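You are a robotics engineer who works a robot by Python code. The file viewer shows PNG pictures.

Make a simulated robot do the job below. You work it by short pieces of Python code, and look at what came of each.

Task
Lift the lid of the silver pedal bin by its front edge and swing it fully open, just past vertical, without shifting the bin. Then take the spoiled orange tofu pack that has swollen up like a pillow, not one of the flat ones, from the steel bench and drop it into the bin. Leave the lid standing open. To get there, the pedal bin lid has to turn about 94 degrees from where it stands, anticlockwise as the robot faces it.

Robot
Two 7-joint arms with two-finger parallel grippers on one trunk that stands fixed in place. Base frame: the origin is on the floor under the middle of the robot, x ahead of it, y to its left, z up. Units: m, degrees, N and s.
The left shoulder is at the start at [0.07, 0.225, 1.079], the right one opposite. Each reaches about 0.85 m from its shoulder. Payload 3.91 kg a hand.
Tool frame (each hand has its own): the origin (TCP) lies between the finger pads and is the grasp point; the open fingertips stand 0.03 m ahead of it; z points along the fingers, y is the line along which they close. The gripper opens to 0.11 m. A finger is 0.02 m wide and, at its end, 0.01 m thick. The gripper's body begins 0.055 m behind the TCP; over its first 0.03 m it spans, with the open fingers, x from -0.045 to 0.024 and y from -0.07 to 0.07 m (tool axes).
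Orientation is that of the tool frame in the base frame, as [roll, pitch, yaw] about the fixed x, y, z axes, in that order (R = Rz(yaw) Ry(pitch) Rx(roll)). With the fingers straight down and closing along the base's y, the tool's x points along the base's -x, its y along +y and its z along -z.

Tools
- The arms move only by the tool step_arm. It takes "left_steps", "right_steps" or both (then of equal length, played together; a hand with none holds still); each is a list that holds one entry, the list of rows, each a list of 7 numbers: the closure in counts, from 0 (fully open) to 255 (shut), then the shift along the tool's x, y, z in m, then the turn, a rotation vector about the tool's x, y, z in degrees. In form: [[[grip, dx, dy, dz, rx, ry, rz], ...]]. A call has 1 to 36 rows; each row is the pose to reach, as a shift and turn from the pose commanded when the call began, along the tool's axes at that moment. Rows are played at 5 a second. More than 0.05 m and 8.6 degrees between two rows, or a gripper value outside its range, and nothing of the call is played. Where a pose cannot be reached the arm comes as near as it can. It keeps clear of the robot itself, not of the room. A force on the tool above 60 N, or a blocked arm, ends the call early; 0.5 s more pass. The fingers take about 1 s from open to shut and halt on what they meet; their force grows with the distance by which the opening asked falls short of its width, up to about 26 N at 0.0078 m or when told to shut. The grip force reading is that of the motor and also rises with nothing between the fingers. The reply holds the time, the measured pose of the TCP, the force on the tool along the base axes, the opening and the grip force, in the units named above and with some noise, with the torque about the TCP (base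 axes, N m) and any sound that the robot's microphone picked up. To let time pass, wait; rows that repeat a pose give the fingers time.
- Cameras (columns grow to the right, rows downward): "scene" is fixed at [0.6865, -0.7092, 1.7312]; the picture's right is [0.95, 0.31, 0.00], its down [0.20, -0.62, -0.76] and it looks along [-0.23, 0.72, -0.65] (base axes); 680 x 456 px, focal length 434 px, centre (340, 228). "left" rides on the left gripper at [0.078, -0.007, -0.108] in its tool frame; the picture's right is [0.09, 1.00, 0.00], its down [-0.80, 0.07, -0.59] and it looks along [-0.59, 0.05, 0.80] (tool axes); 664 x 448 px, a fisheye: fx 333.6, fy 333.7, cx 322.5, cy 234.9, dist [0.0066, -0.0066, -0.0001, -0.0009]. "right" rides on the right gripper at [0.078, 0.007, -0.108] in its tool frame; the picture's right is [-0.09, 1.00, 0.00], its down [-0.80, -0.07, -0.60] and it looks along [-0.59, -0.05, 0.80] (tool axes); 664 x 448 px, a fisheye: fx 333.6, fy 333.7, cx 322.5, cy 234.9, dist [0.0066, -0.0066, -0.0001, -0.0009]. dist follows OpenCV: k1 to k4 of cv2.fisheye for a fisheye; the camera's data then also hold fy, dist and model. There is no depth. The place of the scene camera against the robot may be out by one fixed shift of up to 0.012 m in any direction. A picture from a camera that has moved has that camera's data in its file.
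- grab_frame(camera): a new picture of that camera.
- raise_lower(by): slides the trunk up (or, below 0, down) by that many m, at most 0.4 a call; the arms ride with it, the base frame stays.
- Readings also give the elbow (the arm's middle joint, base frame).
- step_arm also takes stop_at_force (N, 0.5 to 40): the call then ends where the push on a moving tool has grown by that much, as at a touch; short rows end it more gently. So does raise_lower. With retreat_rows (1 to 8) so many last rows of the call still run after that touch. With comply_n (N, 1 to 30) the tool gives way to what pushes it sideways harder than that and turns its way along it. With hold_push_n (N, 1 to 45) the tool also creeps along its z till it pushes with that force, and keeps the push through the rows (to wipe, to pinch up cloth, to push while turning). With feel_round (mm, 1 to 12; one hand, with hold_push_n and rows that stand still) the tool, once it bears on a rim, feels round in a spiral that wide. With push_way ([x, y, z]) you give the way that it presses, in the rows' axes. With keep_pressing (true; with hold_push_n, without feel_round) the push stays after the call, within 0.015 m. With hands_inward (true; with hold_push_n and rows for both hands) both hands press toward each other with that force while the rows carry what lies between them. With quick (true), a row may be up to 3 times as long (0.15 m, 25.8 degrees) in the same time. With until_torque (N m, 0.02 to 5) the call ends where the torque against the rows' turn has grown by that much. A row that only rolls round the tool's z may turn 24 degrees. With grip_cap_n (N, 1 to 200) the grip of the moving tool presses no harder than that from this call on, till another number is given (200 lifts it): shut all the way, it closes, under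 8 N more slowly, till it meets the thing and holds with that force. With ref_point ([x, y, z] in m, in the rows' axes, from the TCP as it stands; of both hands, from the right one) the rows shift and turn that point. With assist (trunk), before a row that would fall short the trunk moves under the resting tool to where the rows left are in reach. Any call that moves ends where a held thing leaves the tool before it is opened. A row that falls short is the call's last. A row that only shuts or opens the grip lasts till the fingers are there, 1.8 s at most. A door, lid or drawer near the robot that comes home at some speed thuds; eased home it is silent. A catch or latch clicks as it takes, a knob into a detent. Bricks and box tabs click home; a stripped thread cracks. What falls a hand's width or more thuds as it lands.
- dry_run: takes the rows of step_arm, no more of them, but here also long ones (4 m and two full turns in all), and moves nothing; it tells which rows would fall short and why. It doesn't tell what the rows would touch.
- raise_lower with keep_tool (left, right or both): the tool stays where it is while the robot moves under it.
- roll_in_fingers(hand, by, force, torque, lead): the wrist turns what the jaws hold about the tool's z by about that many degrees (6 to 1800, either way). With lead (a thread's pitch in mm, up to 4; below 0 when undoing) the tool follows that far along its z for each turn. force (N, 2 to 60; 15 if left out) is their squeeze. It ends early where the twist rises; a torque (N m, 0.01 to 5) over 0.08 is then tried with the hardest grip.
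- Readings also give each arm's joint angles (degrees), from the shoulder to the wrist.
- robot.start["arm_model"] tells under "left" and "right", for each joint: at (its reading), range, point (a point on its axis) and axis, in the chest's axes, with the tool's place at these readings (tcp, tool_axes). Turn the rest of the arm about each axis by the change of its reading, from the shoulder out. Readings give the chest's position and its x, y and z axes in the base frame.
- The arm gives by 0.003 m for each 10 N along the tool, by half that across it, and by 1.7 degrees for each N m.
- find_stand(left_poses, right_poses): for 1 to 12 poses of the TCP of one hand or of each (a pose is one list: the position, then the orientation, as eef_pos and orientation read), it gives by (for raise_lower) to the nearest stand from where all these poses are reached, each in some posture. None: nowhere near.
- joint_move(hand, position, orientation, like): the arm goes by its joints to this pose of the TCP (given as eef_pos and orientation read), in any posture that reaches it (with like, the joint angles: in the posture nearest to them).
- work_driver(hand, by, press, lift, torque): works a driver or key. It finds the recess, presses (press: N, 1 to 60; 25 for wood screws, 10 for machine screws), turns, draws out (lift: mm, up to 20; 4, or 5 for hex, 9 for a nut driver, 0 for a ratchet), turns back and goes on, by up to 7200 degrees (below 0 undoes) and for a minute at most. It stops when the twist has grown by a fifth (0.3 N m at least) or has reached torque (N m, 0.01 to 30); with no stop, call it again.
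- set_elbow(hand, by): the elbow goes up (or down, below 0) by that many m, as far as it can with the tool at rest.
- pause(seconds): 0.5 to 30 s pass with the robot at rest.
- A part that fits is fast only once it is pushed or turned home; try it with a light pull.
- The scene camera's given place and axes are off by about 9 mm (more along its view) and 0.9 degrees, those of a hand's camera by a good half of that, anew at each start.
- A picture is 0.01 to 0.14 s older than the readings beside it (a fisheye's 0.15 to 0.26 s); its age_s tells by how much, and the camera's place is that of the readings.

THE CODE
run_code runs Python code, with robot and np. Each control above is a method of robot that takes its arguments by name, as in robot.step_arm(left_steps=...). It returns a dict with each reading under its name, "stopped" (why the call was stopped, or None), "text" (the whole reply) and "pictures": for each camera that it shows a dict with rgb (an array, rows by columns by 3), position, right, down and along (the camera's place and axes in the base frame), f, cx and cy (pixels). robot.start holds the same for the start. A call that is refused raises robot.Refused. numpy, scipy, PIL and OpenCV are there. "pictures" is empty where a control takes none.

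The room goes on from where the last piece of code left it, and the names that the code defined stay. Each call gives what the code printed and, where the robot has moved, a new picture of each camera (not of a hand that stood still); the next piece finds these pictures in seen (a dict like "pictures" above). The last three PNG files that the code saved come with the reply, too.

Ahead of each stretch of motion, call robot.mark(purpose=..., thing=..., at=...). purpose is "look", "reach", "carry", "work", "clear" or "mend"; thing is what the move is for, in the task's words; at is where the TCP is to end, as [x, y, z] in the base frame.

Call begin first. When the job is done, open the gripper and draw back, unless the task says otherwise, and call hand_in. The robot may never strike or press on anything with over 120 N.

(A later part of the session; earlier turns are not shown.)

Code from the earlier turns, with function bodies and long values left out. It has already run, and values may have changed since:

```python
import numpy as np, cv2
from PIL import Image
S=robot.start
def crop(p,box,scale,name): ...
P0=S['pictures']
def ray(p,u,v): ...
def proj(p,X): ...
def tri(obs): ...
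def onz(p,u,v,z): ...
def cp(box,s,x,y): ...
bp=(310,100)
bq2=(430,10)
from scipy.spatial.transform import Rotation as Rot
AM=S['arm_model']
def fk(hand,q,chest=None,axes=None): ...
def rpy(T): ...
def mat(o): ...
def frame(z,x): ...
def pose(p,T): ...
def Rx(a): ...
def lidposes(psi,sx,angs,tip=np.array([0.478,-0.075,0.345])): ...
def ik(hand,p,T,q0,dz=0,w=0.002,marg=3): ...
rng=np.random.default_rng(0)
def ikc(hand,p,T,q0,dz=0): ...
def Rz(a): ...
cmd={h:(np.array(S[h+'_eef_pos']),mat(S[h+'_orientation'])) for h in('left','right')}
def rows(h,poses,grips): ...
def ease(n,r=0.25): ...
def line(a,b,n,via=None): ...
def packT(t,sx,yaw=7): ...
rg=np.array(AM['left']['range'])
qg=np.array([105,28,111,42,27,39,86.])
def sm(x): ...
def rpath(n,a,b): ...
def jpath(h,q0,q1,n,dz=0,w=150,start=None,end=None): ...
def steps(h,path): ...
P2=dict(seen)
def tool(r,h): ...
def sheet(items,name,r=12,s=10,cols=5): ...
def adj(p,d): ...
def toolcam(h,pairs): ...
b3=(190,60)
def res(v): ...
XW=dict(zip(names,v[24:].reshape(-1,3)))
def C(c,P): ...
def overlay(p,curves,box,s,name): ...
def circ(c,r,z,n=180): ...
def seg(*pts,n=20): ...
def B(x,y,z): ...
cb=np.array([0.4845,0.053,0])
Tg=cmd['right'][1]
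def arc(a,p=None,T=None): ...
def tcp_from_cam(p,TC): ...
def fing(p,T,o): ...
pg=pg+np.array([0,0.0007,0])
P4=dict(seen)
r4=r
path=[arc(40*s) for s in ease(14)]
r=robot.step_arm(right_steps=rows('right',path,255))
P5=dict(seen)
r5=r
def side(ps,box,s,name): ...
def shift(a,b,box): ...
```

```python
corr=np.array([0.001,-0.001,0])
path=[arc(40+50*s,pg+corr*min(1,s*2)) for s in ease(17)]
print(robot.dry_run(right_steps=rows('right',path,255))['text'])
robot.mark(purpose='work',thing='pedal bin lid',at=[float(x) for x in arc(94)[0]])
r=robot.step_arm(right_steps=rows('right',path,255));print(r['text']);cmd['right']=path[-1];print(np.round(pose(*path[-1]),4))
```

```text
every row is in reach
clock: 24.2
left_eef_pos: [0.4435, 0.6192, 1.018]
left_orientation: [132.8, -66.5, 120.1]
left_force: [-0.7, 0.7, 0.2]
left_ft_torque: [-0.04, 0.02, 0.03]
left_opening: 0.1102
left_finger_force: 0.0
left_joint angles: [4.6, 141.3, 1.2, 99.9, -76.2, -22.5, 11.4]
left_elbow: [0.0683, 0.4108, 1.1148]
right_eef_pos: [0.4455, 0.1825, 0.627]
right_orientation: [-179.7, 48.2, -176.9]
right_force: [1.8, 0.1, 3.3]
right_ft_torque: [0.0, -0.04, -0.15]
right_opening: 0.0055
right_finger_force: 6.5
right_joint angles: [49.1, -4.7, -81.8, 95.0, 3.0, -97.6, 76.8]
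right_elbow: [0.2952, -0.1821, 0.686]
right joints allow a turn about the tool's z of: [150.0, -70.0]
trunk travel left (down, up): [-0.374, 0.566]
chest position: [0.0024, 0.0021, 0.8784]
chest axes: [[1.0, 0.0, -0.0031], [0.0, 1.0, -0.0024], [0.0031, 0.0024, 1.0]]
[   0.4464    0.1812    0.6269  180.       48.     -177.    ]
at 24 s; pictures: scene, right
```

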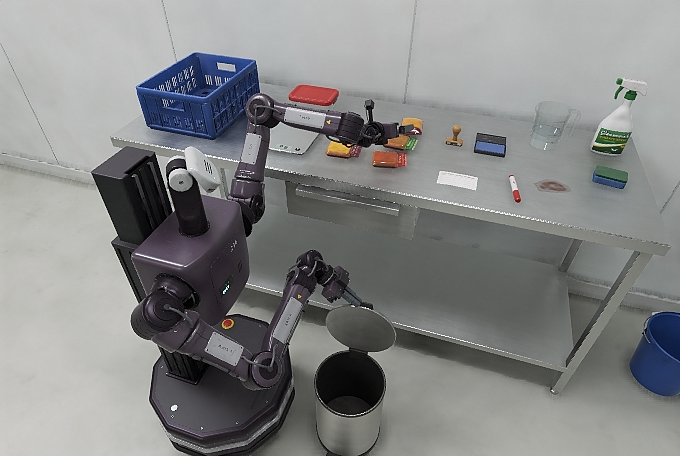

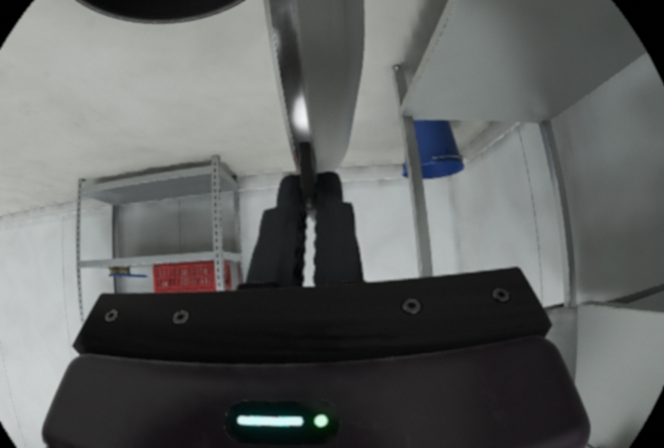

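```python
P6=dict(seen);r6=r
corr2=corr+np.array([0.0005,-0.0005,0])
path=[arc(90+4*s,pg+corr2) for s in ease(6)]+[arc(94,pg+corr2)]*2
robot.mark(purpose='work',thing='pedal bin lid',at=[float(x) for x in path[-1][0]])
r=robot.step_arm(right_steps=rows('right',path,255),stop_at_force=2.5);print(r['text']);cmd['right']=path[-1];print(np.round(pose(*path[-1]),4))
```

```text
clock: 26.0
left_eef_pos: [0.4433, 0.6194, 1.0179]
left_orientation: [132.8, -66.5, 120.1]
left_force: [-1.1, -0.1, 0.3]
left_mean force: [0.26, 0.34, -0.16]
left_ft_torque: [0.01, 0.07, 0.01]
left_opening: 0.1102
left_finger_force: 0.0
left_joint angles: [4.5, 141.3, 1.2, 99.9, -76.2, -22.5, 11.4]
left_elbow: [0.0683, 0.4108, 1.1148]
right_eef_pos: [0.4457, 0.2002, 0.6247]
right_orientation: [-174.0, 48.1, -173.0]
right_force: [-0.1, 0.2, 2.5]
right_mean force: [-0.04, 0.6, 1.83]
right_ft_torque: [0.01, -0.02, -0.11]
right_opening: 0.0049
right_finger_force: 5.5
right_joint angles: [50.2, -9.8, -82.7, 88.9, 2.2, -99.5, 76.1]
right_elbow: [0.2968, -0.1524, 0.6928]
right joints allow a turn about the tool's z of: [140.0, -70.0]
trunk travel left (down, up): [-0.374, 0.566]
chest position: [0.0021, 0.0022, 0.8784]
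chest axes: [[1.0, 0.0001, -0.0029], [-0.0001, 1.0, -0.0026], [0.0029, 0.0026, 1.0]]
[   0.4459    0.2006    0.6264 -174.034    47.8452 -172.57  ]
at 26 s; pictures: scene, right
```

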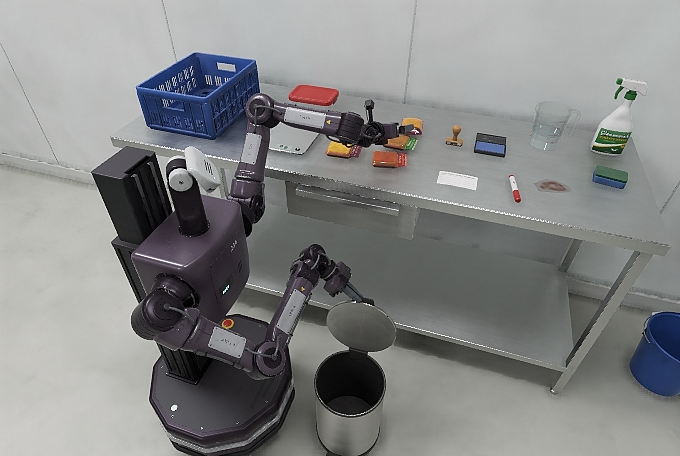

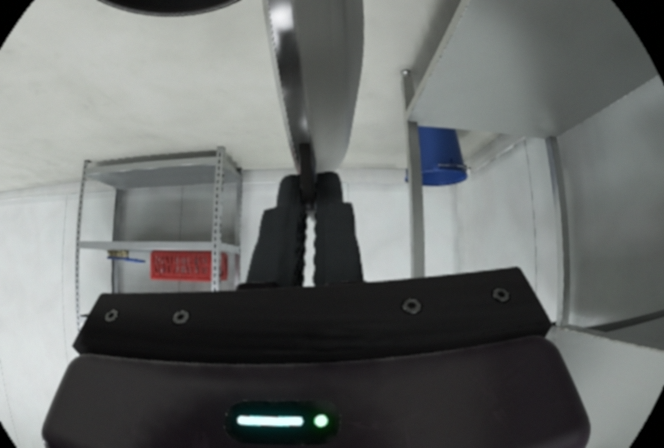

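```python
P7=dict(seen);r7=r
robot.mark(purpose='clear',thing='pedal bin lid',at=[float(x) for x in cmd['right'][0]])
r=robot.step_arm(right_steps=rows('right',[cmd['right']]*6,[228,215,200,180,160,145]));print(r['text'])
```

```text
clock: 29.0
left_eef_pos: [0.4435, 0.6193, 1.0179]
left_orientation: [132.9, -66.5, 120.0]
left_force: [-0.5, -0.6, -0.5]
left_mean force: [-0.17, 0.12, 0.04]
left_ft_torque: [0.05, 0.01, -0.01]
left_opening: 0.1102
left_finger_force: 0.1
left_joint angles: [4.6, 141.3, 1.2, 99.9, -76.2, -22.5, 11.4]
left_elbow: [0.0683, 0.4108, 1.1148]
right_eef_pos: [0.4455, 0.2009, 0.6251]
right_orientation: [-174.3, 48.1, -172.8]
right_force: [1.4, -0.3, -0.5]
right_mean force: [0.02, 0.14, 0.43]
right_ft_torque: [0.01, 0.01, 0.04]
right_opening: 0.0469
right_finger_force: 0.2
right_joint angles: [50.1, -9.4, -82.7, 89.4, 2.2, -99.2, 75.9]
right_elbow: [0.2969, -0.1549, 0.6965]
right joints allow a turn about the tool's z of: [140.0, -70.0]
trunk travel left (down, up): [-0.374, 0.566]
chest position: [0.0023, 0.0022, 0.8784]
chest axes: [[1.0, 0.0, -0.0031], [0.0, 1.0, -0.0025], [0.0031, 0.0025, 1.0]]
at 29 s; pictures: scene, right
```

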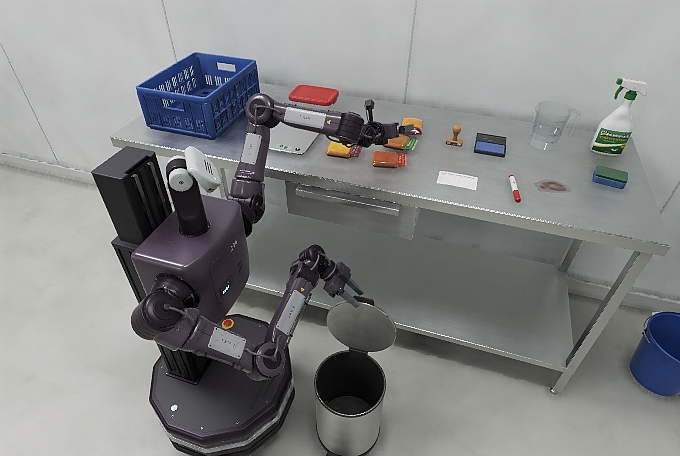

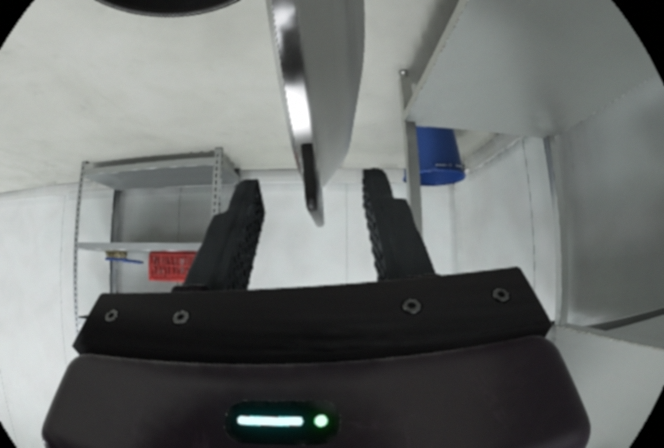

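```python
P8=dict(seen);r8=r
pc=(XW['pk2']+XW['pk3'])/2;print(pc)
yaw=5.5;u=Rz(yaw)@np.array([0,1.,0])
def chest(dz): return np.array(S['chest position'])+[0,0,dz]
for t in (45,48,52):
  for dz in (0,0.03,0.06):
    T=packT(t,1,yaw);p=pc-0.004*u-0.018*T[:,2]
    q,e,mg=ikc('left',p,T,np.array([81,61,-48,27,-54,-67,-65.]),dz)
    q2,e2,mg2=ikc('left',p,T,qg,dz)
    print(t,dz,p.round(3),q.round(),round(e,2),fk('left',q,chest(dz))[0][3].round(2),'|',q2.round(),round(e2,2))
T=packT(45,1,yaw)
pp=np.array([0.484,0.77,1.06])
for like in ([81,61,-48,27,-54,-67,-65.],[60,65,-35,60,-54,-67,-65.],[40,75,-15,70,-54,-67,-65.]):
    q1,e=ik('left',pp,T,np.array(like),0.03);print(q1.round(),e)
    q0=np.array(r['left_joint angles'])
    for s in np.linspace(0,1,7):
        P,Tt=fk('left',q0+(q1-q0)*s,chest(0.03));print('  ',round(s,2),P[3].round(2),P[5].round(2),P[-1].round(2),Tt[:,2].round(2))
```

```text
[0.47877801 0.83492984 0.91968394]
45 0 [0.48  0.818 0.932] [ 71.  62. -33.  32. -45. -71. -76.] 0.0 [0.22 0.48 1.05] | [103.  29. 109.  40.  30.  37.  87.] 0.0
45 0.03 [0.48  0.818 0.932] [ 67.  62. -34.  32. -44. -68. -74.] 0.0 [0.21 0.48 1.07] | [100.  29. 110.  39.  29.  35.  89.] 0.0
45 0.06 [0.48  0.818 0.932] [ 64.  61. -34.  31. -41. -66. -74.] 0.0 [0.21 0.48 1.09] | [ 96.  30. 112.  38.  29.  34.  92.] 0.0
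48 0 [0.48  0.818 0.932] [ 71.  64. -38.  35. -47. -70. -71.] 0.0 [0.21 0.49 1.05] | [102.  26. 107.  43.  28.  35.  88.] 0.0
48 0.03 [0.48  0.818 0.932] [ 68.  63. -40.  34. -46. -67. -69.] 0.0 [0.21 0.49 1.07] | [ 98.  27. 109.  43.  27.  33.  90.] 0.0
48 0.06 [0.48  0.818 0.932] [ 64.  63. -40.  33. -43. -64. -68.] 0.0 [0.21 0.48 1.09] | [ 94.  27. 110.  41.  26.  32.  92.] 0.0
52 0 [0.481 0.817 0.931] [ 70.  65. -44.  38. -48. -69. -66.] 0.0 [0.2  0.49 1.05] | [100.  23. 106.  47.  25.  32.  88.] 0.0
52 0.03 [0.481 0.817 0.931] [ 67.  65. -45.  38. -46. -66. -63.] 0.0 [0.2  0.49 1.07] | [ 96.  23. 107.  46.  24.  30.  91.] 0.0
52 0.06 [0.481 0.817 0.931] [ 64.  64. -47.  36. -44. -63. -62.] 0.0 [0.21 0.49 1.09] | [ 92.  24. 109.  44.  23.  29.  93.] 0.0
[ 91.  60. -42.  32. -72. -81. -57.] 0.0007757177454933516
   0.0 [0.07 0.41 1.34] [0.38 0.44 1.3 ] [0.44 0.62 1.25] [ 0.32  0.91 -0.27]
   0.17 [0.03 0.46 1.29] [0.33 0.55 1.32] [0.37 0.73 1.27] [ 0.22  0.94 -0.28]
   0.33 [0.02 0.5  1.22] [0.29 0.63 1.29] [0.31 0.81 1.22] [ 0.1   0.92 -0.37]
   0.5 [0.05 0.52 1.16] [0.3  0.69 1.24] [0.3  0.85 1.14] [ 0.02  0.87 -0.5 ]
   0.67 [0.1  0.52 1.11] [0.35 0.71 1.19] [0.34 0.86 1.07] [-0.02  0.78 -0.62]
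   0.83 [0.17 0.51 1.1 ] [0.42 0.69 1.17] [0.41 0.82 1.04] [-0.05  0.72 -0.69]
   1.0 [0.23 0.48 1.13] [0.5  0.64 1.19] [0.48 0.77 1.06] [-0.07  0.7  -0.71]
[ 77.  60. -21.  41. -60. -90. -71.] 0.0005594295895415736
   0.0 [0.07 0.41 1.34] [0.38 0.44 1.3 ] [0.44 0.62 1.25] [ 0.32  0.91 -0.27]
   0.17 [0.04 0.46 1.29] [0.34 0.53 1.32] [0.4  0.71 1.28] [ 0.28  0.93 -0.23]
   0.33 [0.03 0.5  1.23] [0.32 0.61 1.31] [0.35 0.79 1.26] [ 0.18  0.95 -0.26]
   0.5 [0.05 0.52 1.16] [0.32 0.66 1.27] [0.33 0.84 1.2 ] [ 0.09  0.93 -0.36]
   0.67 [0.1  0.52 1.11] [0.35 0.69 1.22] [0.35 0.85 1.13] [ 0.01  0.87 -0.49]
   0.83 [0.16 0.51 1.09] [0.42 0.68 1.19] [0.41 0.83 1.08] [-0.03  0.78 -0.62]
   1.0 [0.23 0.48 1.09] [0.5  0.64 1.19] [0.48 0.77 1.06] [-0.07  0.7  -0.71]
[ 69.  59. -12.  47. -50. -93. -82.] 0.0011368026792297101
   0.0 [0.07 0.41 1.34] [0.38 0.44 1.3 ] [0.44 0.62 1.25] [ 0.32  0.91 -0.27]
   0.17 [0.04 0.46 1.29] [0.35 0.52 1.32] [0.41 0.7  1.28] [ 0.32  0.92 -0.21]
   0.33 [0.03 0.5  1.23] [0.33 0.59 1.31] [0.38 0.77 1.27] [ 0.24  0.95 -0.2 ]
   0.5 [0.05 0.52 1.16] [0.33 0.65 1.28] [0.36 0.83 1.23] [ 0.14  0.95 -0.28]
   0.67 [0.1  0.52 1.11] [0.36 0.67 1.24] [0.37 0.85 1.16] [ 0.04  0.91 -0.42]
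   0.83 [0.16 0.51 1.08] [0.42 0.67 1.2 ] [0.42 0.83 1.1 ] [-0.02  0.82 -0.57]
   1.0 [0.22 0.48 1.07] [0.5  0.64 1.19] [0.48 0.77 1.06] [-0.07  0.7  -0.71]
at 29 s; pictures: none, as the robot has not moved
```

```python
robot.mark(purpose='clear',thing='pedal bin lid',at=[0.446,0.2,0.876])
r=robot.raise_lower(by=0.25);print(r['text'])
for h in cmd: cmd[h]=tool(r,h)
```

```text
clock: 32.6
left_eef_pos: [0.4454, 0.6205, 1.2675]
left_orientation: [132.9, -66.5, 120.1]
left_force: [-0.4, -0.4, -0.3]
left_ft_torque: [0.0, 0.0, 0.0]
left_opening: 0.1102
left_finger_force: 0.1
left_joint angles: [4.6, 141.3, 1.2, 100.0, -76.3, -22.5, 11.6]
left_elbow: [0.0724, 0.411, 1.3649]
right_eef_pos: [0.4459, 0.2004, 0.8744]
right_orientation: [-174.1, 47.9, -172.6]
right_force: [0.0, 0.5, -0.2]
right_ft_torque: [0.01, 0.02, -0.04]
right_opening: 0.0469
right_finger_force: 0.1
right_joint angles: [49.8, -9.5, -82.2, 89.3, 0.4, -99.2, 77.1]
right_elbow: [0.2949, -0.1568, 0.9418]
trunk travel left (down, up): [-0.624, 0.316]
chest position: [0.0036, 0.0037, 1.1274]
chest axes: [[1.0, 0.0, -0.0033], [0.0, 1.0, -0.0026], [0.0033, 0.0026, 1.0]]
at 33 s; pictures: scene, right, left
```

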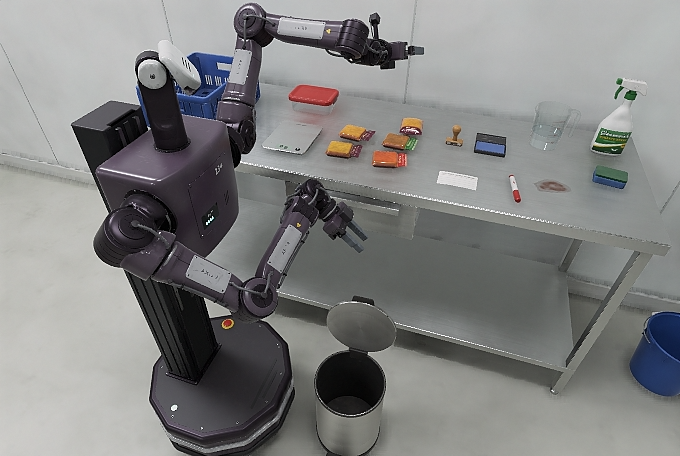

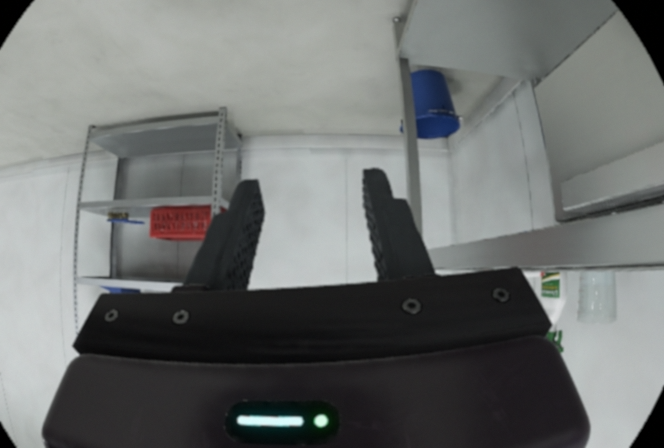

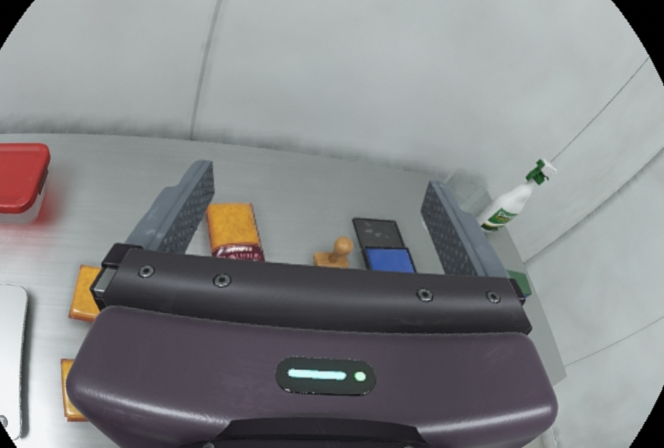

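```python
P9=dict(seen);r9=r
Tp=packT(45,1,yaw)
pp=np.array([0.485,0.765,1.06])
q1,e=ik('left',pp,Tp,np.array([72,60,-25,42,-55,-85,-71.]),0.05);print(q1.round(),e,fk('left',q1,chest(0.05))[0][3])
robot.mark(purpose='reach',thing='swollen orange tofu pack',at=[float(x) for x in pp])
r=robot.joint_move(hand='left',position=[float(x) for x in pp],orientation=[float(x) for x in rpy(Tp)],like=[float(x) for x in q1]);print(r['text'])
cmd['left']=(pp,Tp);print(rpy(Tp))
```

```text
[ 72.  60. -18.  43. -62. -90. -68.] 0.0004476750567116195 [0.2230485  0.48084002 1.09971172]
clock: 36.4
left_eef_pos: [0.4842, 0.7657, 1.0604]
left_orientation: [179.8, -45.0, 95.6]
left_force: [0.2, -0.4, 0.4]
left_ft_torque: [0.01, 0.02, 0.03]
left_opening: 0.1102
left_finger_force: 0.1
left_joint angles: [71.8, 60.0, -15.5, 44.3, -67.3, -91.3, -63.8]
left_elbow: [0.222, 0.4828, 1.0991]
right_eef_pos: [0.4455, 0.2018, 0.8755]
right_orientation: [-174.1, 48.1, -172.7]
right_force: [-0.4, 0.6, -0.1]
right_ft_torque: [0.03, 0.02, -0.02]
right_opening: 0.0469
right_finger_force: 0.1
right_joint angles: [49.9, -9.4, -82.1, 89.6, 0.4, -99.5, 77.1]
right_elbow: [0.2937, -0.1541, 0.9428]
trunk travel left (down, up): [-0.624, 0.316]
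chest position: [0.0042, 0.0039, 1.1282]
chest axes: [[1.0, 0.0, -0.0037], [0.0, 1.0, -0.0033], [0.0037, 0.0033, 1.0]]
[-180.   -45.    95.5]
at 36 s; pictures: scene, left
```

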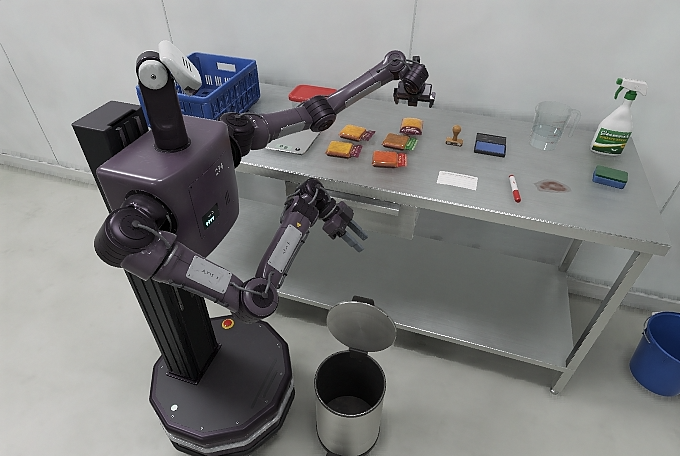

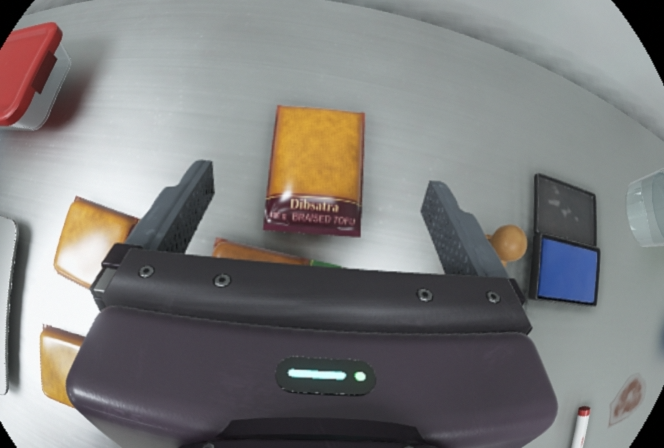

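```python
P10=dict(seen);r10=r
Lc=C('left',P10)
cs=np.array([onz(Lc,*uv,0.9197) for uv in [(263,230),(361,237.5),(365.5,112.5),(276.5,105)]]);print(cs.round(4),cs.mean(0))
print('brown top corner',tri([(C('left',P2),*cp(b3,6,625,625)),(C('left',P0),*cp(bq2,4,540,1012)),(C('scene',P0),*cp(bp,7,695,253))]))
print('pack band top',tri([(C('left',P2),*cp(b3,6,580,370)),(Lc,315,206.5)]))
pgp=pc-0.003*u-0.018*Tp[:,2];print(pgp)
overlay(Lc,[seg(*cs,cs[0]),fing(pgp,Tp,0.055),np.array([XW['pk1'],XW['pk2'],XW['pk3']])],(200,80,440,280),4.5,'a.png')
dn=line(cmd['left'],(pgp,Tp),16,via=pgp+[0.002,-0.02,0.06])
Tr=Rz(-10)@frame([0.7,0,-0.7],[-1,0,0])
rp=line(cmd['right'],(np.array([0.45,-0.28,0.85]),Tr),16)
print(steps('left',dn),steps('right',rp))
print(robot.dry_run(left_steps=rows('left',dn,0),right_steps=rows('right',rp,0))['text'])
```

```text
[[0.4432 0.7715 0.9197]
 [0.5266 0.7799 0.9197]
 [0.5143 0.8989 0.9197]
 [0.4305 0.8898 0.9197]] [0.47866049 0.83502535 0.9197    ]
brown top corner (array([0.48462025, 0.7501433 , 0.92236248]), [np.float64(0.0018995549561918116), np.float64(0.0016211522957846425), np.float64(0.0006458496552989975)])
pack band top (array([0.48238619, 0.79690593, 0.93224646]), [np.float64(0.0007802862216846399), np.float64(0.000780286221684703)])
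[0.48028546 0.81927433 0.93241186]
(np.float64(0.0111), np.float64(0.0)) (np.float64(0.0367), np.float64(1.07))
every row is in reach
at 36 s; pictures: scene, a.png
```

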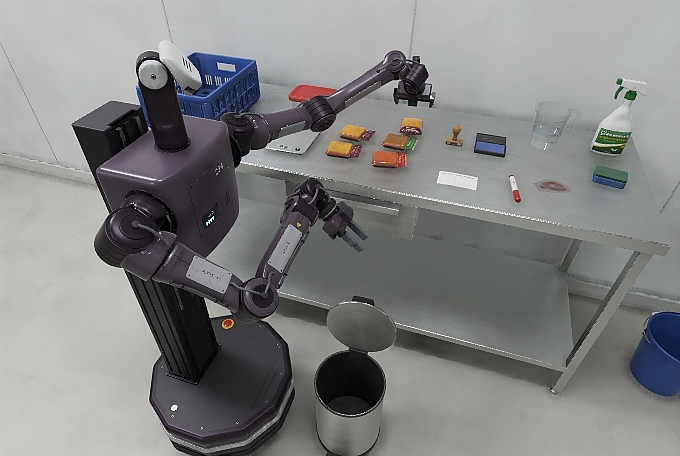

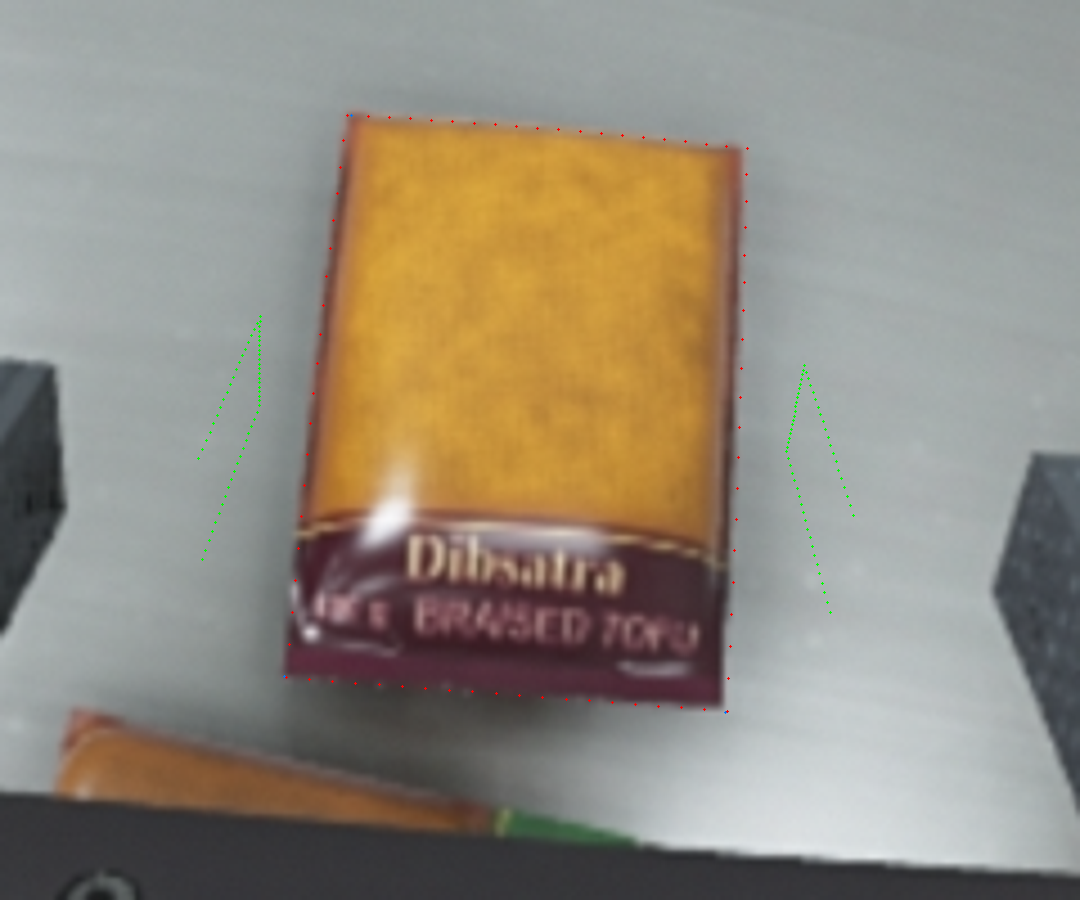

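```python
pgp=pgp+[0,0,0.0005]
dn=line(cmd['left'],(pgp,Tp),14,via=pgp+[0.002,-0.02,0.06])
rp=line(cmd['right'],(np.array([0.45,-0.28,0.85]),Tr),14)
robot.mark(purpose='reach',thing='swollen orange tofu pack',at=[float(x) for x in pgp])
r=robot.step_arm(left_steps=rows('left',dn,0),right_steps=rows('right',rp,np.linspace(135,0,14)));print(r['text'])
cmd['left']=dn[-1];cmd['right']=rp[-1];print(pgp)
```

```text
clock: 40.4
left_eef_pos: [0.4804, 0.8204, 0.9338]
left_orientation: [-180.0, -44.8, 95.4]
left_force: [-0.4, 1.0, -0.1]
left_ft_torque: [-0.04, 0.01, 0.03]
left_opening: 0.1102
left_finger_force: 0.1
left_joint angles: [62.8, 62.5, -30.8, 34.0, -43.5, -67.6, -73.3]
left_elbow: [0.2068, 0.4881, 1.0763]
right_eef_pos: [0.4494, -0.2783, 0.853]
right_orientation: [-179.8, 44.8, 170.3]
right_force: [-0.6, 0.1, 0.2]
right_ft_torque: [-0.01, 0.03, -0.03]
right_opening: 0.1095
right_finger_force: 0.1
right_joint angles: [-20.4, 4.5, 7.1, 137.0, -4.3, -72.4, 12.2]
right_elbow: [-0.0182, -0.2511, 0.8428]
left joints allow a turn about the tool's z of: [120.0, -360.0]
right joints allow a turn about the tool's z of: [90.0, -300.0]
trunk travel left (down, up): [-0.624, 0.316]
chest position: [0.0032, 0.0024, 1.1293]
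chest axes: [[1.0, 0.0, -0.0028], [0.0, 1.0, -0.002], [0.0028, 0.002, 1.0]]
[0.48028546 0.81927433 0.93291186]
at 40 s; pictures: scene, right, left
```

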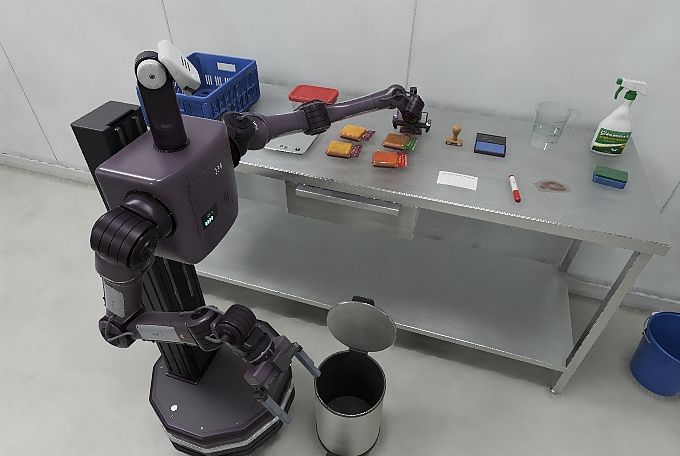

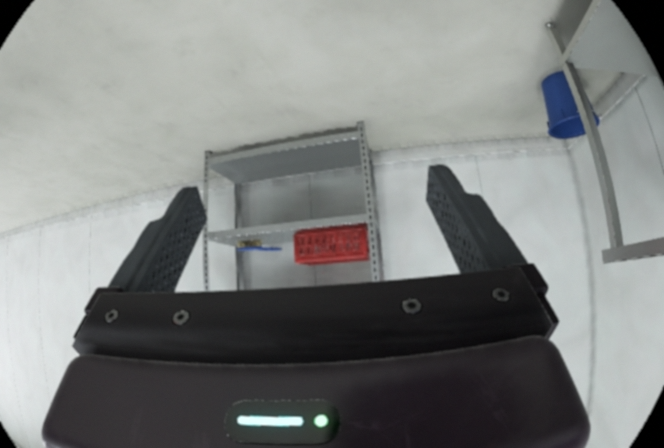

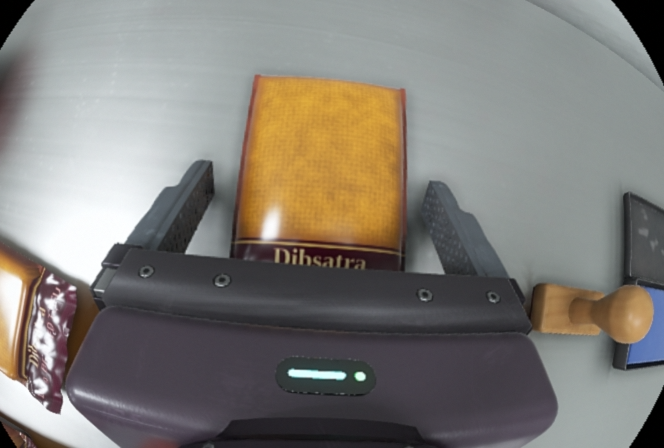

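```python
P11=dict(seen)
robot.mark(purpose='reach',thing='swollen orange tofu pack',at=[float(x) for x in pgp])
r=robot.step_arm(left_steps=rows('left',[cmd['left']],255),grip_cap_n=10);print(r['text'])
```

```text
clock: 44.7
left_eef_pos: [0.4813, 0.8188, 0.9343]
left_orientation: [-179.5, -45.0, 95.3]
left_force: [0.1, 1.4, 0.6]
left_mean force: [0.01, 0.01, 0.32]
left_ft_torque: [-0.02, -0.01, -0.01]
left_opening: 0.0522
left_finger_force: 6.6
left_joint angles: [63.0, 62.5, -30.9, 34.1, -43.6, -68.1, -73.3]
left_elbow: [0.2107, 0.4873, 1.0781]
right_eef_pos: [0.4493, -0.2784, 0.8529]
right_orientation: [-179.8, 44.8, 170.3]
right_force: [-0.9, 0.1, -0.6]
right_mean force: [-0.06, 0.07, 0.15]
right_ft_torque: [0.0, -0.03, 0.01]
right_opening: 0.1095
right_finger_force: 0.1
right_joint angles: [-20.4, 4.5, 7.1, 137.0, -4.3, -72.4, 12.2]
right_elbow: [-0.0182, -0.2511, 0.8428]
left joints allow a turn about the tool's z of: [120.0, -360.0]
trunk travel left (down, up): [-0.624, 0.316]
chest position: [0.0031, 0.0022, 1.1293]
chest axes: [[1.0, 0.0, -0.0027], [0.0, 1.0, -0.0019], [0.0027, 0.0019, 1.0]]
at 45 s; pictures: scene, left
```

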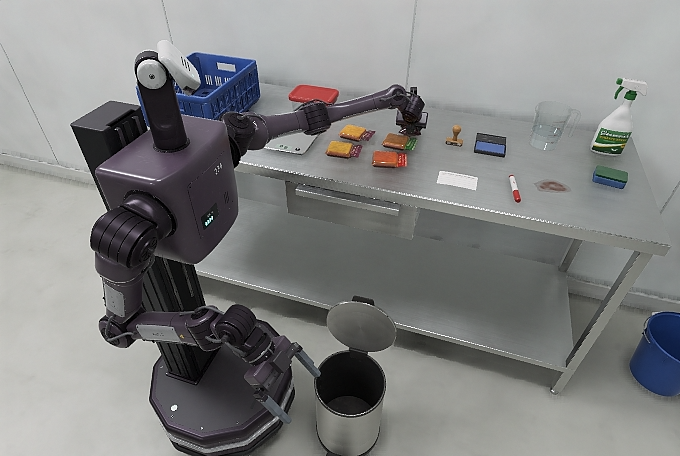

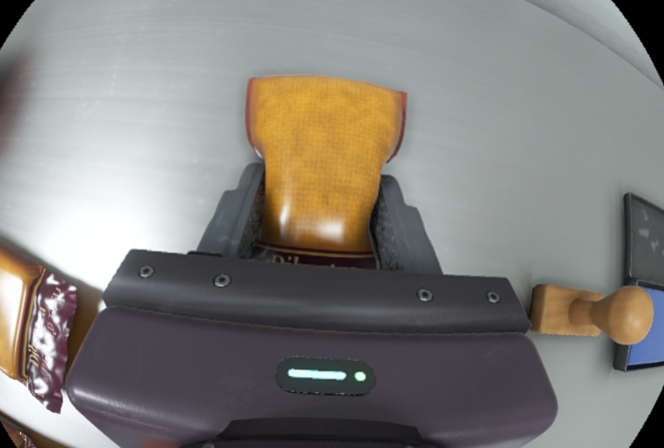

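```python
P12=dict(seen)
up=line(cmd['left'],(pgp+[0,-0.04,0.10],Tp),9,via=pgp+[0,0,0.06])
print(robot.dry_run(left_steps=rows('left',up,255))['text'])
robot.mark(purpose='carry',thing='swollen orange tofu pack',at=[float(x) for x in up[-1][0]])
r=robot.step_arm(left_steps=rows('left',up,255));print(r['text']);cmd['left']=up[-1]
```

```text
every row is in reach
clock: 46.7
left_eef_pos: [0.4807, 0.7796, 1.0328]
left_orientation: [-179.7, -45.0, 95.1]
left_force: [0.7, 0.4, -2.2]
left_ft_torque: [-0.05, 0.0, -0.02]
left_opening: 0.045
left_finger_force: 7.6
left_joint angles: [69.1, 62.1, -19.7, 43.3, -62.4, -84.9, -65.8]
left_elbow: [0.2115, 0.4879, 1.0947]
right_eef_pos: [0.4494, -0.2783, 0.853]
right_orientation: [-179.8, 44.8, 170.3]
right_force: [-0.1, -0.4, -0.1]
right_ft_torque: [-0.02, -0.01, -0.05]
right_opening: 0.1095
right_finger_force: 0.0
right_joint angles: [-20.4, 4.5, 7.1, 137.0, -4.3, -72.4, 12.2]
right_elbow: [-0.0182, -0.2511, 0.8428]
left joints allow a turn about the tool's z of: [130.0, -360.0]
trunk travel left (down, up): [-0.624, 0.316]
chest position: [0.0033, 0.0024, 1.1293]
chest axes: [[1.0, 0.0, -0.0029], [0.0, 1.0, -0.0021], [0.0029, 0.0021, 1.0]]
at 47 s; pictures: scene, left
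```

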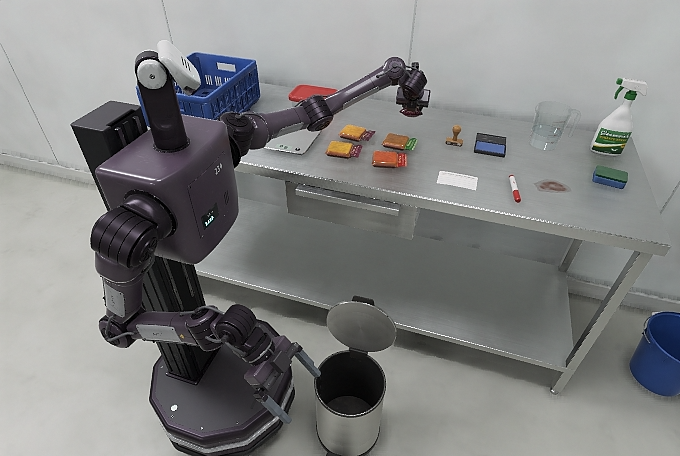

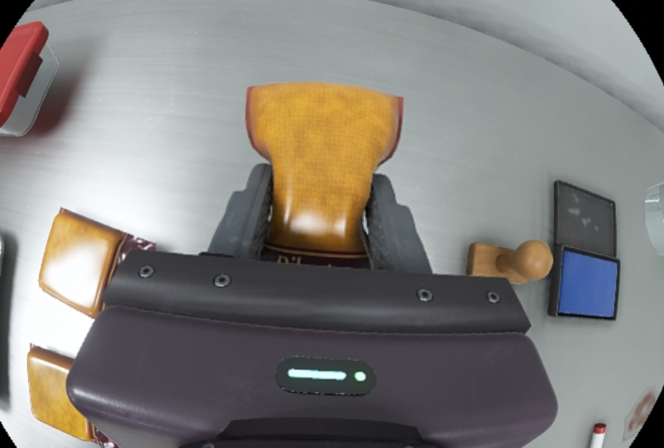

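```python
P13=dict(seen);r13=r
def sim(h,q,path,dz,k=0,qref=None,Wt=None):
    q=np.array(q,float);rg=np.array(AM[h]['range']);out=[]
    for p,T in path:
        for it in range(3):
            P,Tq=fk(h,q,chest(dz));J=np.zeros((6,7))
            for i in range(7):
                d=np.zeros(7);d[i]=0.01;P2_,T2=fk(h,q+d,chest(dz))
                J[:,i]=np.r_[P2_[-1]-P[-1],Rot.from_matrix(T2@Tq.T).as_rotvec()]/0.01
            Ji=np.linalg.pinv(J)
            dq=Ji@np.r_[p-P[-1],Rot.from_matrix(T@Tq.T).as_rotvec()]
            if k and it==0: dq+=(np.eye(7)-Ji@J)@((qref-q)*k)
            q=np.clip(q+dq,rg[:,0],rg[:,1])
        out.append(q)
    return out
print(sim('right',r10['right_joint angles'],rp,0.05)[-1].round(),r['right_joint angles'])
print(sim('right',r4['right_joint angles'],[arc(a) for a in np.linspace(2,40,14)],-0.2)[-1].round(),r5['right_joint angles'])
print(sim('right',r5['right_joint angles'],[arc(a) for a in np.linspace(42,90,14)],-0.2)[-1].round(),r6['right_joint angles'])
print(sim('left',r10['left_joint angles'],dn+up,0.05)[-1].round(),r['left_joint angles'])
from scipy.interpolate import PchipInterpolator,CubicSpline
def carry(keys,n):
    K=np.array(keys,float);d=np.r_[0,np.cumsum(np.linalg.norm(np.diff(K[:,:3],axis=0),axis=1))]
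    f=PchipInterpolator(d/d[-1],K)
    return [(k[:3],packT(k[3],1,k[4])) for k in f(np.minimum(ease(n,0.15),1))]
p0=cmd['left'][0]
keys=[[*p0,45,5.5],[0.54,0.55,1.04,32,-25],[0.56,0.30,1.02,25,-60],[0.53,0.10,0.88,25,-85],[0.49,0.04,0.68,27,-90],[0.475,0.04,0.50,30,-90]]
cp_=carry(keys,34);print(steps('left',cp_))
qs=sim('left',r['left_joint angles'],cp_,0.05)
for i in range(1,34,2):
    P,_=fk('left',qs[i],chest(0.05));print(i,qs[i].round(),P[3].round(2),P[4].round(2),P[-1].round(2))
print(robot.dry_run(left_steps=rows('left',cp_,168))['text'])
```

```text
[-20.   6.   6. 136.  -1. -72.  11.] [-20.4, 4.5, 7.1, 137.0, -4.3, -72.4, 12.2]
[ 17.  49. -63. 118.   8. -27.  99.] [17.0, 49.7, -64.3, 118.8, 9.7, -27.5, 99.3]
[ 49.  -5. -81.  94.   3. -97.  77.] [49.1, -4.7, -81.8, 95.0, 3.0, -97.6, 76.8]
[ 70.  62. -22.  42. -60. -84. -67.] [69.1, 62.1, -19.7, 43.3, -62.4, -84.9, -65.8]
(np.float64(0.0411), np.float64(5.62))
1 [ 68.  60. -16.  44. -68. -86. -63.] [0.22 0.48 1.09] [0.43 0.65 1.2 ] [0.49 0.76 1.03]
3 [  66.   51.    4.   47.  -84. -100.  -54.] [0.25 0.46 1.07] [0.44 0.63 1.2 ] [0.51 0.7  1.04]
5 [  59.   30.   33.   66.  -83. -115.  -78.] [0.3  0.39 1.01] [0.45 0.57 1.17] [0.54 0.62 1.04]
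7 [  55.   18.   35.   81.  -70. -115.  -97.] [0.31 0.33 0.98] [0.45 0.5  1.16] [0.57 0.54 1.05]
9 [  52.    9.   33.   92.  -59. -115. -112.] [0.31 0.28 0.96] [0.45 0.44 1.16] [0.58 0.47 1.05]
11 [  48.    2.   28.   99.  -50. -115. -124.] [0.3  0.24 0.94] [0.45 0.37 1.15] [0.59 0.39 1.05]
13 [  44.   -4.   20.  104.  -42. -115. -132.] [0.29 0.21 0.93] [0.45 0.31 1.14] [0.59 0.32 1.04]
15 [  39.   -7.   13.  107.  -37. -115. -136.] [0.27 0.19 0.91] [0.45 0.26 1.13] [0.59 0.25 1.03]
17 [  31.  -10.    4.  110.  -35. -115. -137.] [0.24 0.17 0.89] [0.44 0.21 1.09] [0.57 0.19 0.98]
19 [  23.  -10.   -4.  110.  -37. -114. -134.] [0.2  0.17 0.87] [0.42 0.17 1.05] [0.54 0.13 0.92]
21 [  17.   -7.  -11.  109.  -39. -106. -128.] [0.17 0.19 0.85] [0.41 0.14 1.  ] [0.53 0.09 0.87]
23 [  14.    2.  -21.  105.  -40.  -95. -118.] [0.16 0.23 0.84] [0.4  0.13 0.95] [0.51 0.06 0.8 ]
25 [  16.   14.  -37.   99.  -35.  -81. -106.] [0.17 0.29 0.85] [0.39 0.11 0.9 ] [0.5  0.04 0.73]
27 [  22.   22.  -55.   92.  -23.  -69. -101.] [0.19 0.32 0.87] [0.38 0.11 0.84] [0.49 0.04 0.65]
29 [  26.   22.  -69.   80.  -11.  -59. -100.] [0.2  0.32 0.88] [0.36 0.1  0.78] [0.48 0.04 0.58]
31 [  27.   17.  -76.   67.   -3.  -50. -101.] [0.21 0.3  0.87] [0.35 0.1  0.72] [0.48 0.04 0.52]
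33 [  27.   15.  -78.   61.   -0.  -46. -101.] [0.21 0.28 0.87] [0.35 0.09 0.7 ] [0.47 0.04 0.5 ]
every row is in reach
at 47 s; pictures: scene
```

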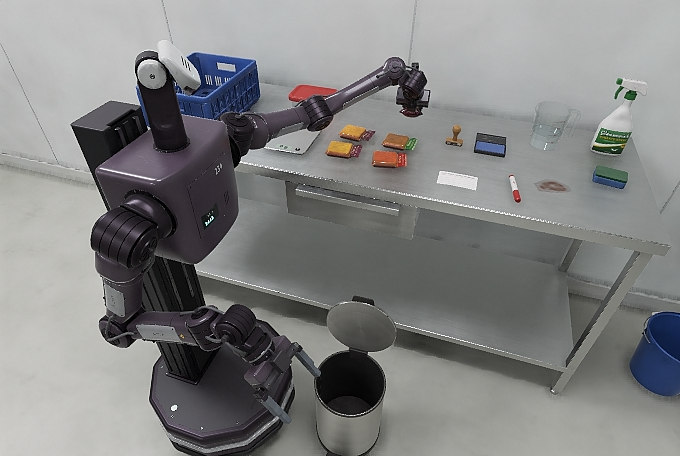

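```python
def clear(P):
    pts=np.vstack([np.linspace(P[2],P[3],6),np.linspace(P[3],P[4],8),P[5:7]])
    return np.hypot(np.maximum(0.41-pts[:,1],0),np.maximum(pts[:,2]-0.9,0)).min()
var={
'A':[[*p0,45,5.5],[0.56,0.55,1.02,45,-30],[0.59,0.30,1.0,45,-65],[0.56,0.11,0.86,42,-85],[0.50,0.04,0.68,36,-90],[0.475,0.04,0.50,30,-90]],
'B':[[*p0,45,5.5],[0.56,0.55,1.02,45,-45],[0.59,0.30,1.0,45,-80],[0.56,0.11,0.86,42,-90],[0.50,0.04,0.68,36,-90],[0.475,0.04,0.50,30,-90]],
'C':[[*p0,45,5.5],[0.56,0.55,1.02,50,-20],[0.59,0.30,1.0,50,-50],[0.56,0.11,0.86,45,-75],[0.50,0.04,0.68,38,-85],[0.475,0.04,0.50,30,-85]],
'D':[[*p0,45,5.5],[0.58,0.55,1.02,52,-40],[0.61,0.30,1.0,52,-75],[0.57,0.11,0.86,46,-90],[0.51,0.04,0.68,38,-90],[0.475,0.04,0.50,30,-90]],
}
for k,keys in var.items():
    cp_=carry(keys,34);qs=np.array(sim('left',r['left_joint angles'],cp_,0.05))
    Ps=[fk('left',q,chest(0.05))[0] for q in qs]
    print(k,steps('left',cp_),np.minimum(qs-rg[:,0],rg[:,1]-qs).min(0).round(),min(clear(P) for P in Ps).round(3),[tuple(P[3].round(2).tolist()) for P in Ps[3::5]],robot.dry_run(left_steps=rows('left',cp_,168))['text'])
```

```text
A (np.float64(0.0404), np.float64(5.53)) [93. 14. 49. 37.  0.  3. 70.] 0.061 [(0.23, 0.47, 1.07), (0.28, 0.34, 0.95), (0.28, 0.22, 0.91), (0.23, 0.2, 0.87), (0.25, 0.35, 0.92), (0.26, 0.34, 0.93), (0.25, 0.28, 0.9)] every row is in reach
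B (np.float64(0.0404), np.float64(7.82)) [91.  7. 54. 35.  0.  9. 45.] 0.055 [(0.21, 0.48, 1.07), (0.29, 0.32, 0.96), (0.29, 0.18, 0.93), (0.22, 0.19, 0.87), (0.23, 0.35, 0.91), (0.25, 0.34, 0.92), (0.24, 0.28, 0.89)] every row is in reach
C (np.float64(0.0404), np.float64(4.51)) [95. 23. 40. 39.  0.  0. 92.] 0.075 [(0.23, 0.47, 1.06), (0.27, 0.36, 0.95), (0.27, 0.26, 0.91), (0.24, 0.23, 0.88), (0.28, 0.34, 0.95), (0.29, 0.32, 0.95), (0.28, 0.26, 0.92)] every row is in reach
D (np.float64(0.0408), np.float64(6.94)) [101.  38.  50.  35.   0.  31.  97.] 0.06 [(0.21, 0.48, 1.07), (0.21, 0.47, 1.03), (0.23, 0.45, 1.01), (0.26, 0.4, 0.98), (0.26, 0.37, 0.95), (0.27, 0.34, 0.93), (0.25, 0.28, 0.9)] every row is in reach
at 47 s; pictures: scene
```

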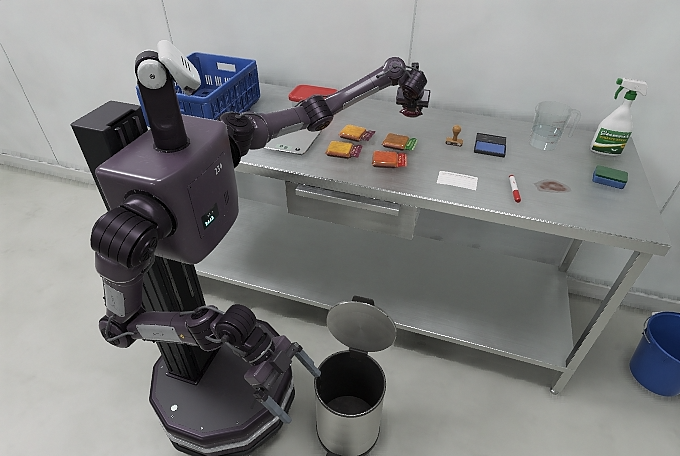

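```python
import time
mL=AM['left'];PT=np.array(mL['point']);AX=np.array(mL['axis']);AX/=np.linalg.norm(AX,axis=1)[:,None];AT=np.array(mL['at'])
KK=[np.array([[0,-a[2],a[1]],[a[2],0,-a[0]],[-a[1],a[0],0]]) for a in AX];KK2=[k@k for k in KK]
TC=np.array(mL['tcp']);TA=np.array(mL['tool_axes']).T;CH=np.array(r['chest position']);CA=np.array(r['chest axes']).T;I3=np.eye(3)
def fkj(q):
    Rm=CA;t=CH;P=np.empty((8,3));A=np.empty((7,3));d=np.radians(q-AT);s=np.sin(d);c=1-np.cos(d)
    for i in range(7):
        P[i]=Rm@PT[i]+t;A[i]=Rm@AX[i]
        Rm=Rm@(I3+s[i]*KK[i]+c[i]*KK2[i]);t=P[i]-Rm@PT[i]
    P[7]=Rm@TC+t
    return P,Rm@TA,np.vstack([np.cross(A,P[7]-P[:7]).T,A.T])
def fsim(q,path):
    q=np.array(q,float);qs=[];Ps=[]
    for p,T in path:
        for g in (0.35,0.5,1,1):
            P,Tq,J=fkj(q);E=T@Tq.T
            e=np.r_[p-P[7],0.5*np.array([E[2,1]-E[1,2],E[0,2]-E[2,0],E[1,0]-E[0,1]])]
            q=q+g*np.degrees(J.T@np.linalg.solve(J@J.T+1e-6*np.eye(6),e))
        qs.append(q);Ps.append(P)
    return np.array(qs),Ps
def mk(x): return [[*p0,45,5.5],[x[0],0.55,x[1],x[2],x[3]],[x[4],0.30,x[5],x[6],x[7]],[x[8],x[9],0.86,x[10],x[11]],[0.50,0.04,0.68,x[12],x[13]],[0.475,0.04,0.50,x[14],x[15]]]
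lo=np.array([.48,1.02,15,-45,.5,.98,10,-80,.5,.04,10,-100,15,-100,15,-95]);hi=np.array([.6,1.07,60,10,.66,1.07,60,0,.63,.12,55,0,45,-10,35,-20])
def score(x):
    pth=carry(mk(x),24);qs,Ps=fsim(r['left_joint angles'],pth)
    mg=np.minimum(qs-rg[:,0],rg[:,1]-qs).min();cl=min(clear(P) for P in Ps)
    K=np.array(mk(x));wig=np.abs(np.diff(K[:,3:],axis=0)).sum()
    travel=np.abs(np.diff(qs,axis=0)).sum()
    return min(mg,10)*0.004+min(cl,0.135)-wig*0.00008-travel*0.00002,mg,cl
t0=time.time();best=np.array([.58,1.02,52,-40,.61,1.0,52,-75,.57,.11,46,-90,38,-90,30,-90]);bs_=score(best);n=0
while time.time()-t0<40:
    n+=1
    x=rng.uniform(lo,hi) if n<250 else np.clip(best+rng.normal(size=16)*(hi-lo)*0.08*(rng.random(16)<0.5),lo,hi)
    s_=score(x)
    if s_[0]>bs_[0]: best,bs_=x,s_
print(n,bs_);print(np.round(mk(best),3))
cp_=carry(mk(best),34);qs,Ps=fsim(r['left_joint angles'],cp_);print(steps('left',cp_))
for i in range(1,34,2): print(i,qs[i].round(),Ps[i][3].round(2),Ps[i][4].round(2),Ps[i][-1].round(2),clear(Ps[i]).round(3))
print(robot.dry_run(left_steps=rows('left',cp_,168))['text'])
```

```text
4247 (np.float64(0.10470100016656331), np.float64(4.326291739569612), np.float64(0.10757605558521695))
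[[ 4.8000e-01  7.7900e-01  1.0330e+00  4.5000e+01  5.5000e+00]
 [ 6.0000e-01  5.5000e-01  1.0700e+00  6.0000e+01 -1.5049e+01]
 [ 6.6000e-01  3.0000e-01  1.0150e+00  4.5515e+01 -4.9847e+01]
 [ 6.1800e-01  7.0000e-02  8.6000e-01  4.3683e+01 -5.8451e+01]
 [ 5.0000e-01  4.0000e-02  6.8000e-01  2.8792e+01 -5.6362e+01]
 [ 4.7500e-01  4.0000e-02  5.0000e-01  2.5985e+01 -5.5938e+01]]
(np.float64(0.0455), np.float64(7.15))
1 [ 68.  61. -20.  47. -64. -87. -63.] [0.22 0.48 1.09] [0.44 0.63 1.2 ] [0.49 0.76 1.04] 0.188
3 [ 64.  56. -17.  55. -70. -94. -56.] [0.23 0.47 1.07] [0.46 0.58 1.2 ] [0.53 0.71 1.05] 0.172
5 [  62.   49.  -14.   64.  -74. -102.  -54.] [0.26 0.45 1.05] [0.49 0.52 1.2 ] [0.56 0.64 1.07] 0.15
7 [  59.   41.  -10.   71.  -76. -108.  -55.] [0.28 0.42 1.03] [0.51 0.46 1.19] [0.59 0.57 1.07] 0.127
9 [  56.   32.   -5.   77.  -78. -110.  -60.] [0.29 0.38 1.  ] [0.52 0.4  1.18] [0.62 0.49 1.07] 0.107
11 [  54.   21.    0.   80.  -79. -110.  -68.] [0.31 0.33 0.98] [0.52 0.36 1.17] [0.64 0.41 1.05] 0.113
13 [  53.   12.    3.   81.  -79. -110.  -75.] [0.32 0.29 0.97] [0.53 0.31 1.15] [0.66 0.34 1.03] 0.141
15 [  51.    6.   -2.   82.  -79. -110.  -73.] [0.31 0.26 0.95] [0.54 0.25 1.13] [0.66 0.26 1.  ] 0.164
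17 [  48.    3.  -12.   82.  -78. -109.  -65.] [0.31 0.24 0.94] [0.54 0.18 1.1 ] [0.65 0.18 0.96] 0.18
19 [  47.    2.  -25.   79.  -76. -106.  -55.] [0.3  0.23 0.94] [0.53 0.12 1.07] [0.64 0.11 0.92] 0.186
21 [  47.    3.  -37.   76.  -74. -100.  -45.] [0.3  0.23 0.94] [0.52 0.07 1.03] [0.62 0.07 0.86] 0.183
23 [ 41.   4. -42.  78. -72. -98. -41.] [0.28 0.23 0.91] [0.5  0.06 0.98] [0.58 0.05 0.8 ] 0.177
25 [ 34.   5. -44.  80. -71. -95. -37.] [0.25 0.24 0.89] [0.46 0.05 0.92] [0.53 0.04 0.74] 0.171
27 [ 36.  11. -59.  76. -62. -82. -32.] [0.25 0.26 0.89] [0.44 0.05 0.87] [0.5  0.04 0.66] 0.146
29 [ 40.  11. -76.  67. -46. -69. -33.] [0.26 0.27 0.9 ] [0.42 0.05 0.81] [0.48 0.04 0.59] 0.145
31 [ 40.   6. -86.  54. -34. -59. -37.] [0.26 0.24 0.9 ] [0.41 0.04 0.75] [0.48 0.04 0.53] 0.17
33 [ 39.   3. -89.  47. -30. -55. -39.] [0.26 0.22 0.9 ] [0.4  0.04 0.73] [0.48 0.04 0.5 ] 0.188
every row is in reach
at 47 s; pictures: scene
```

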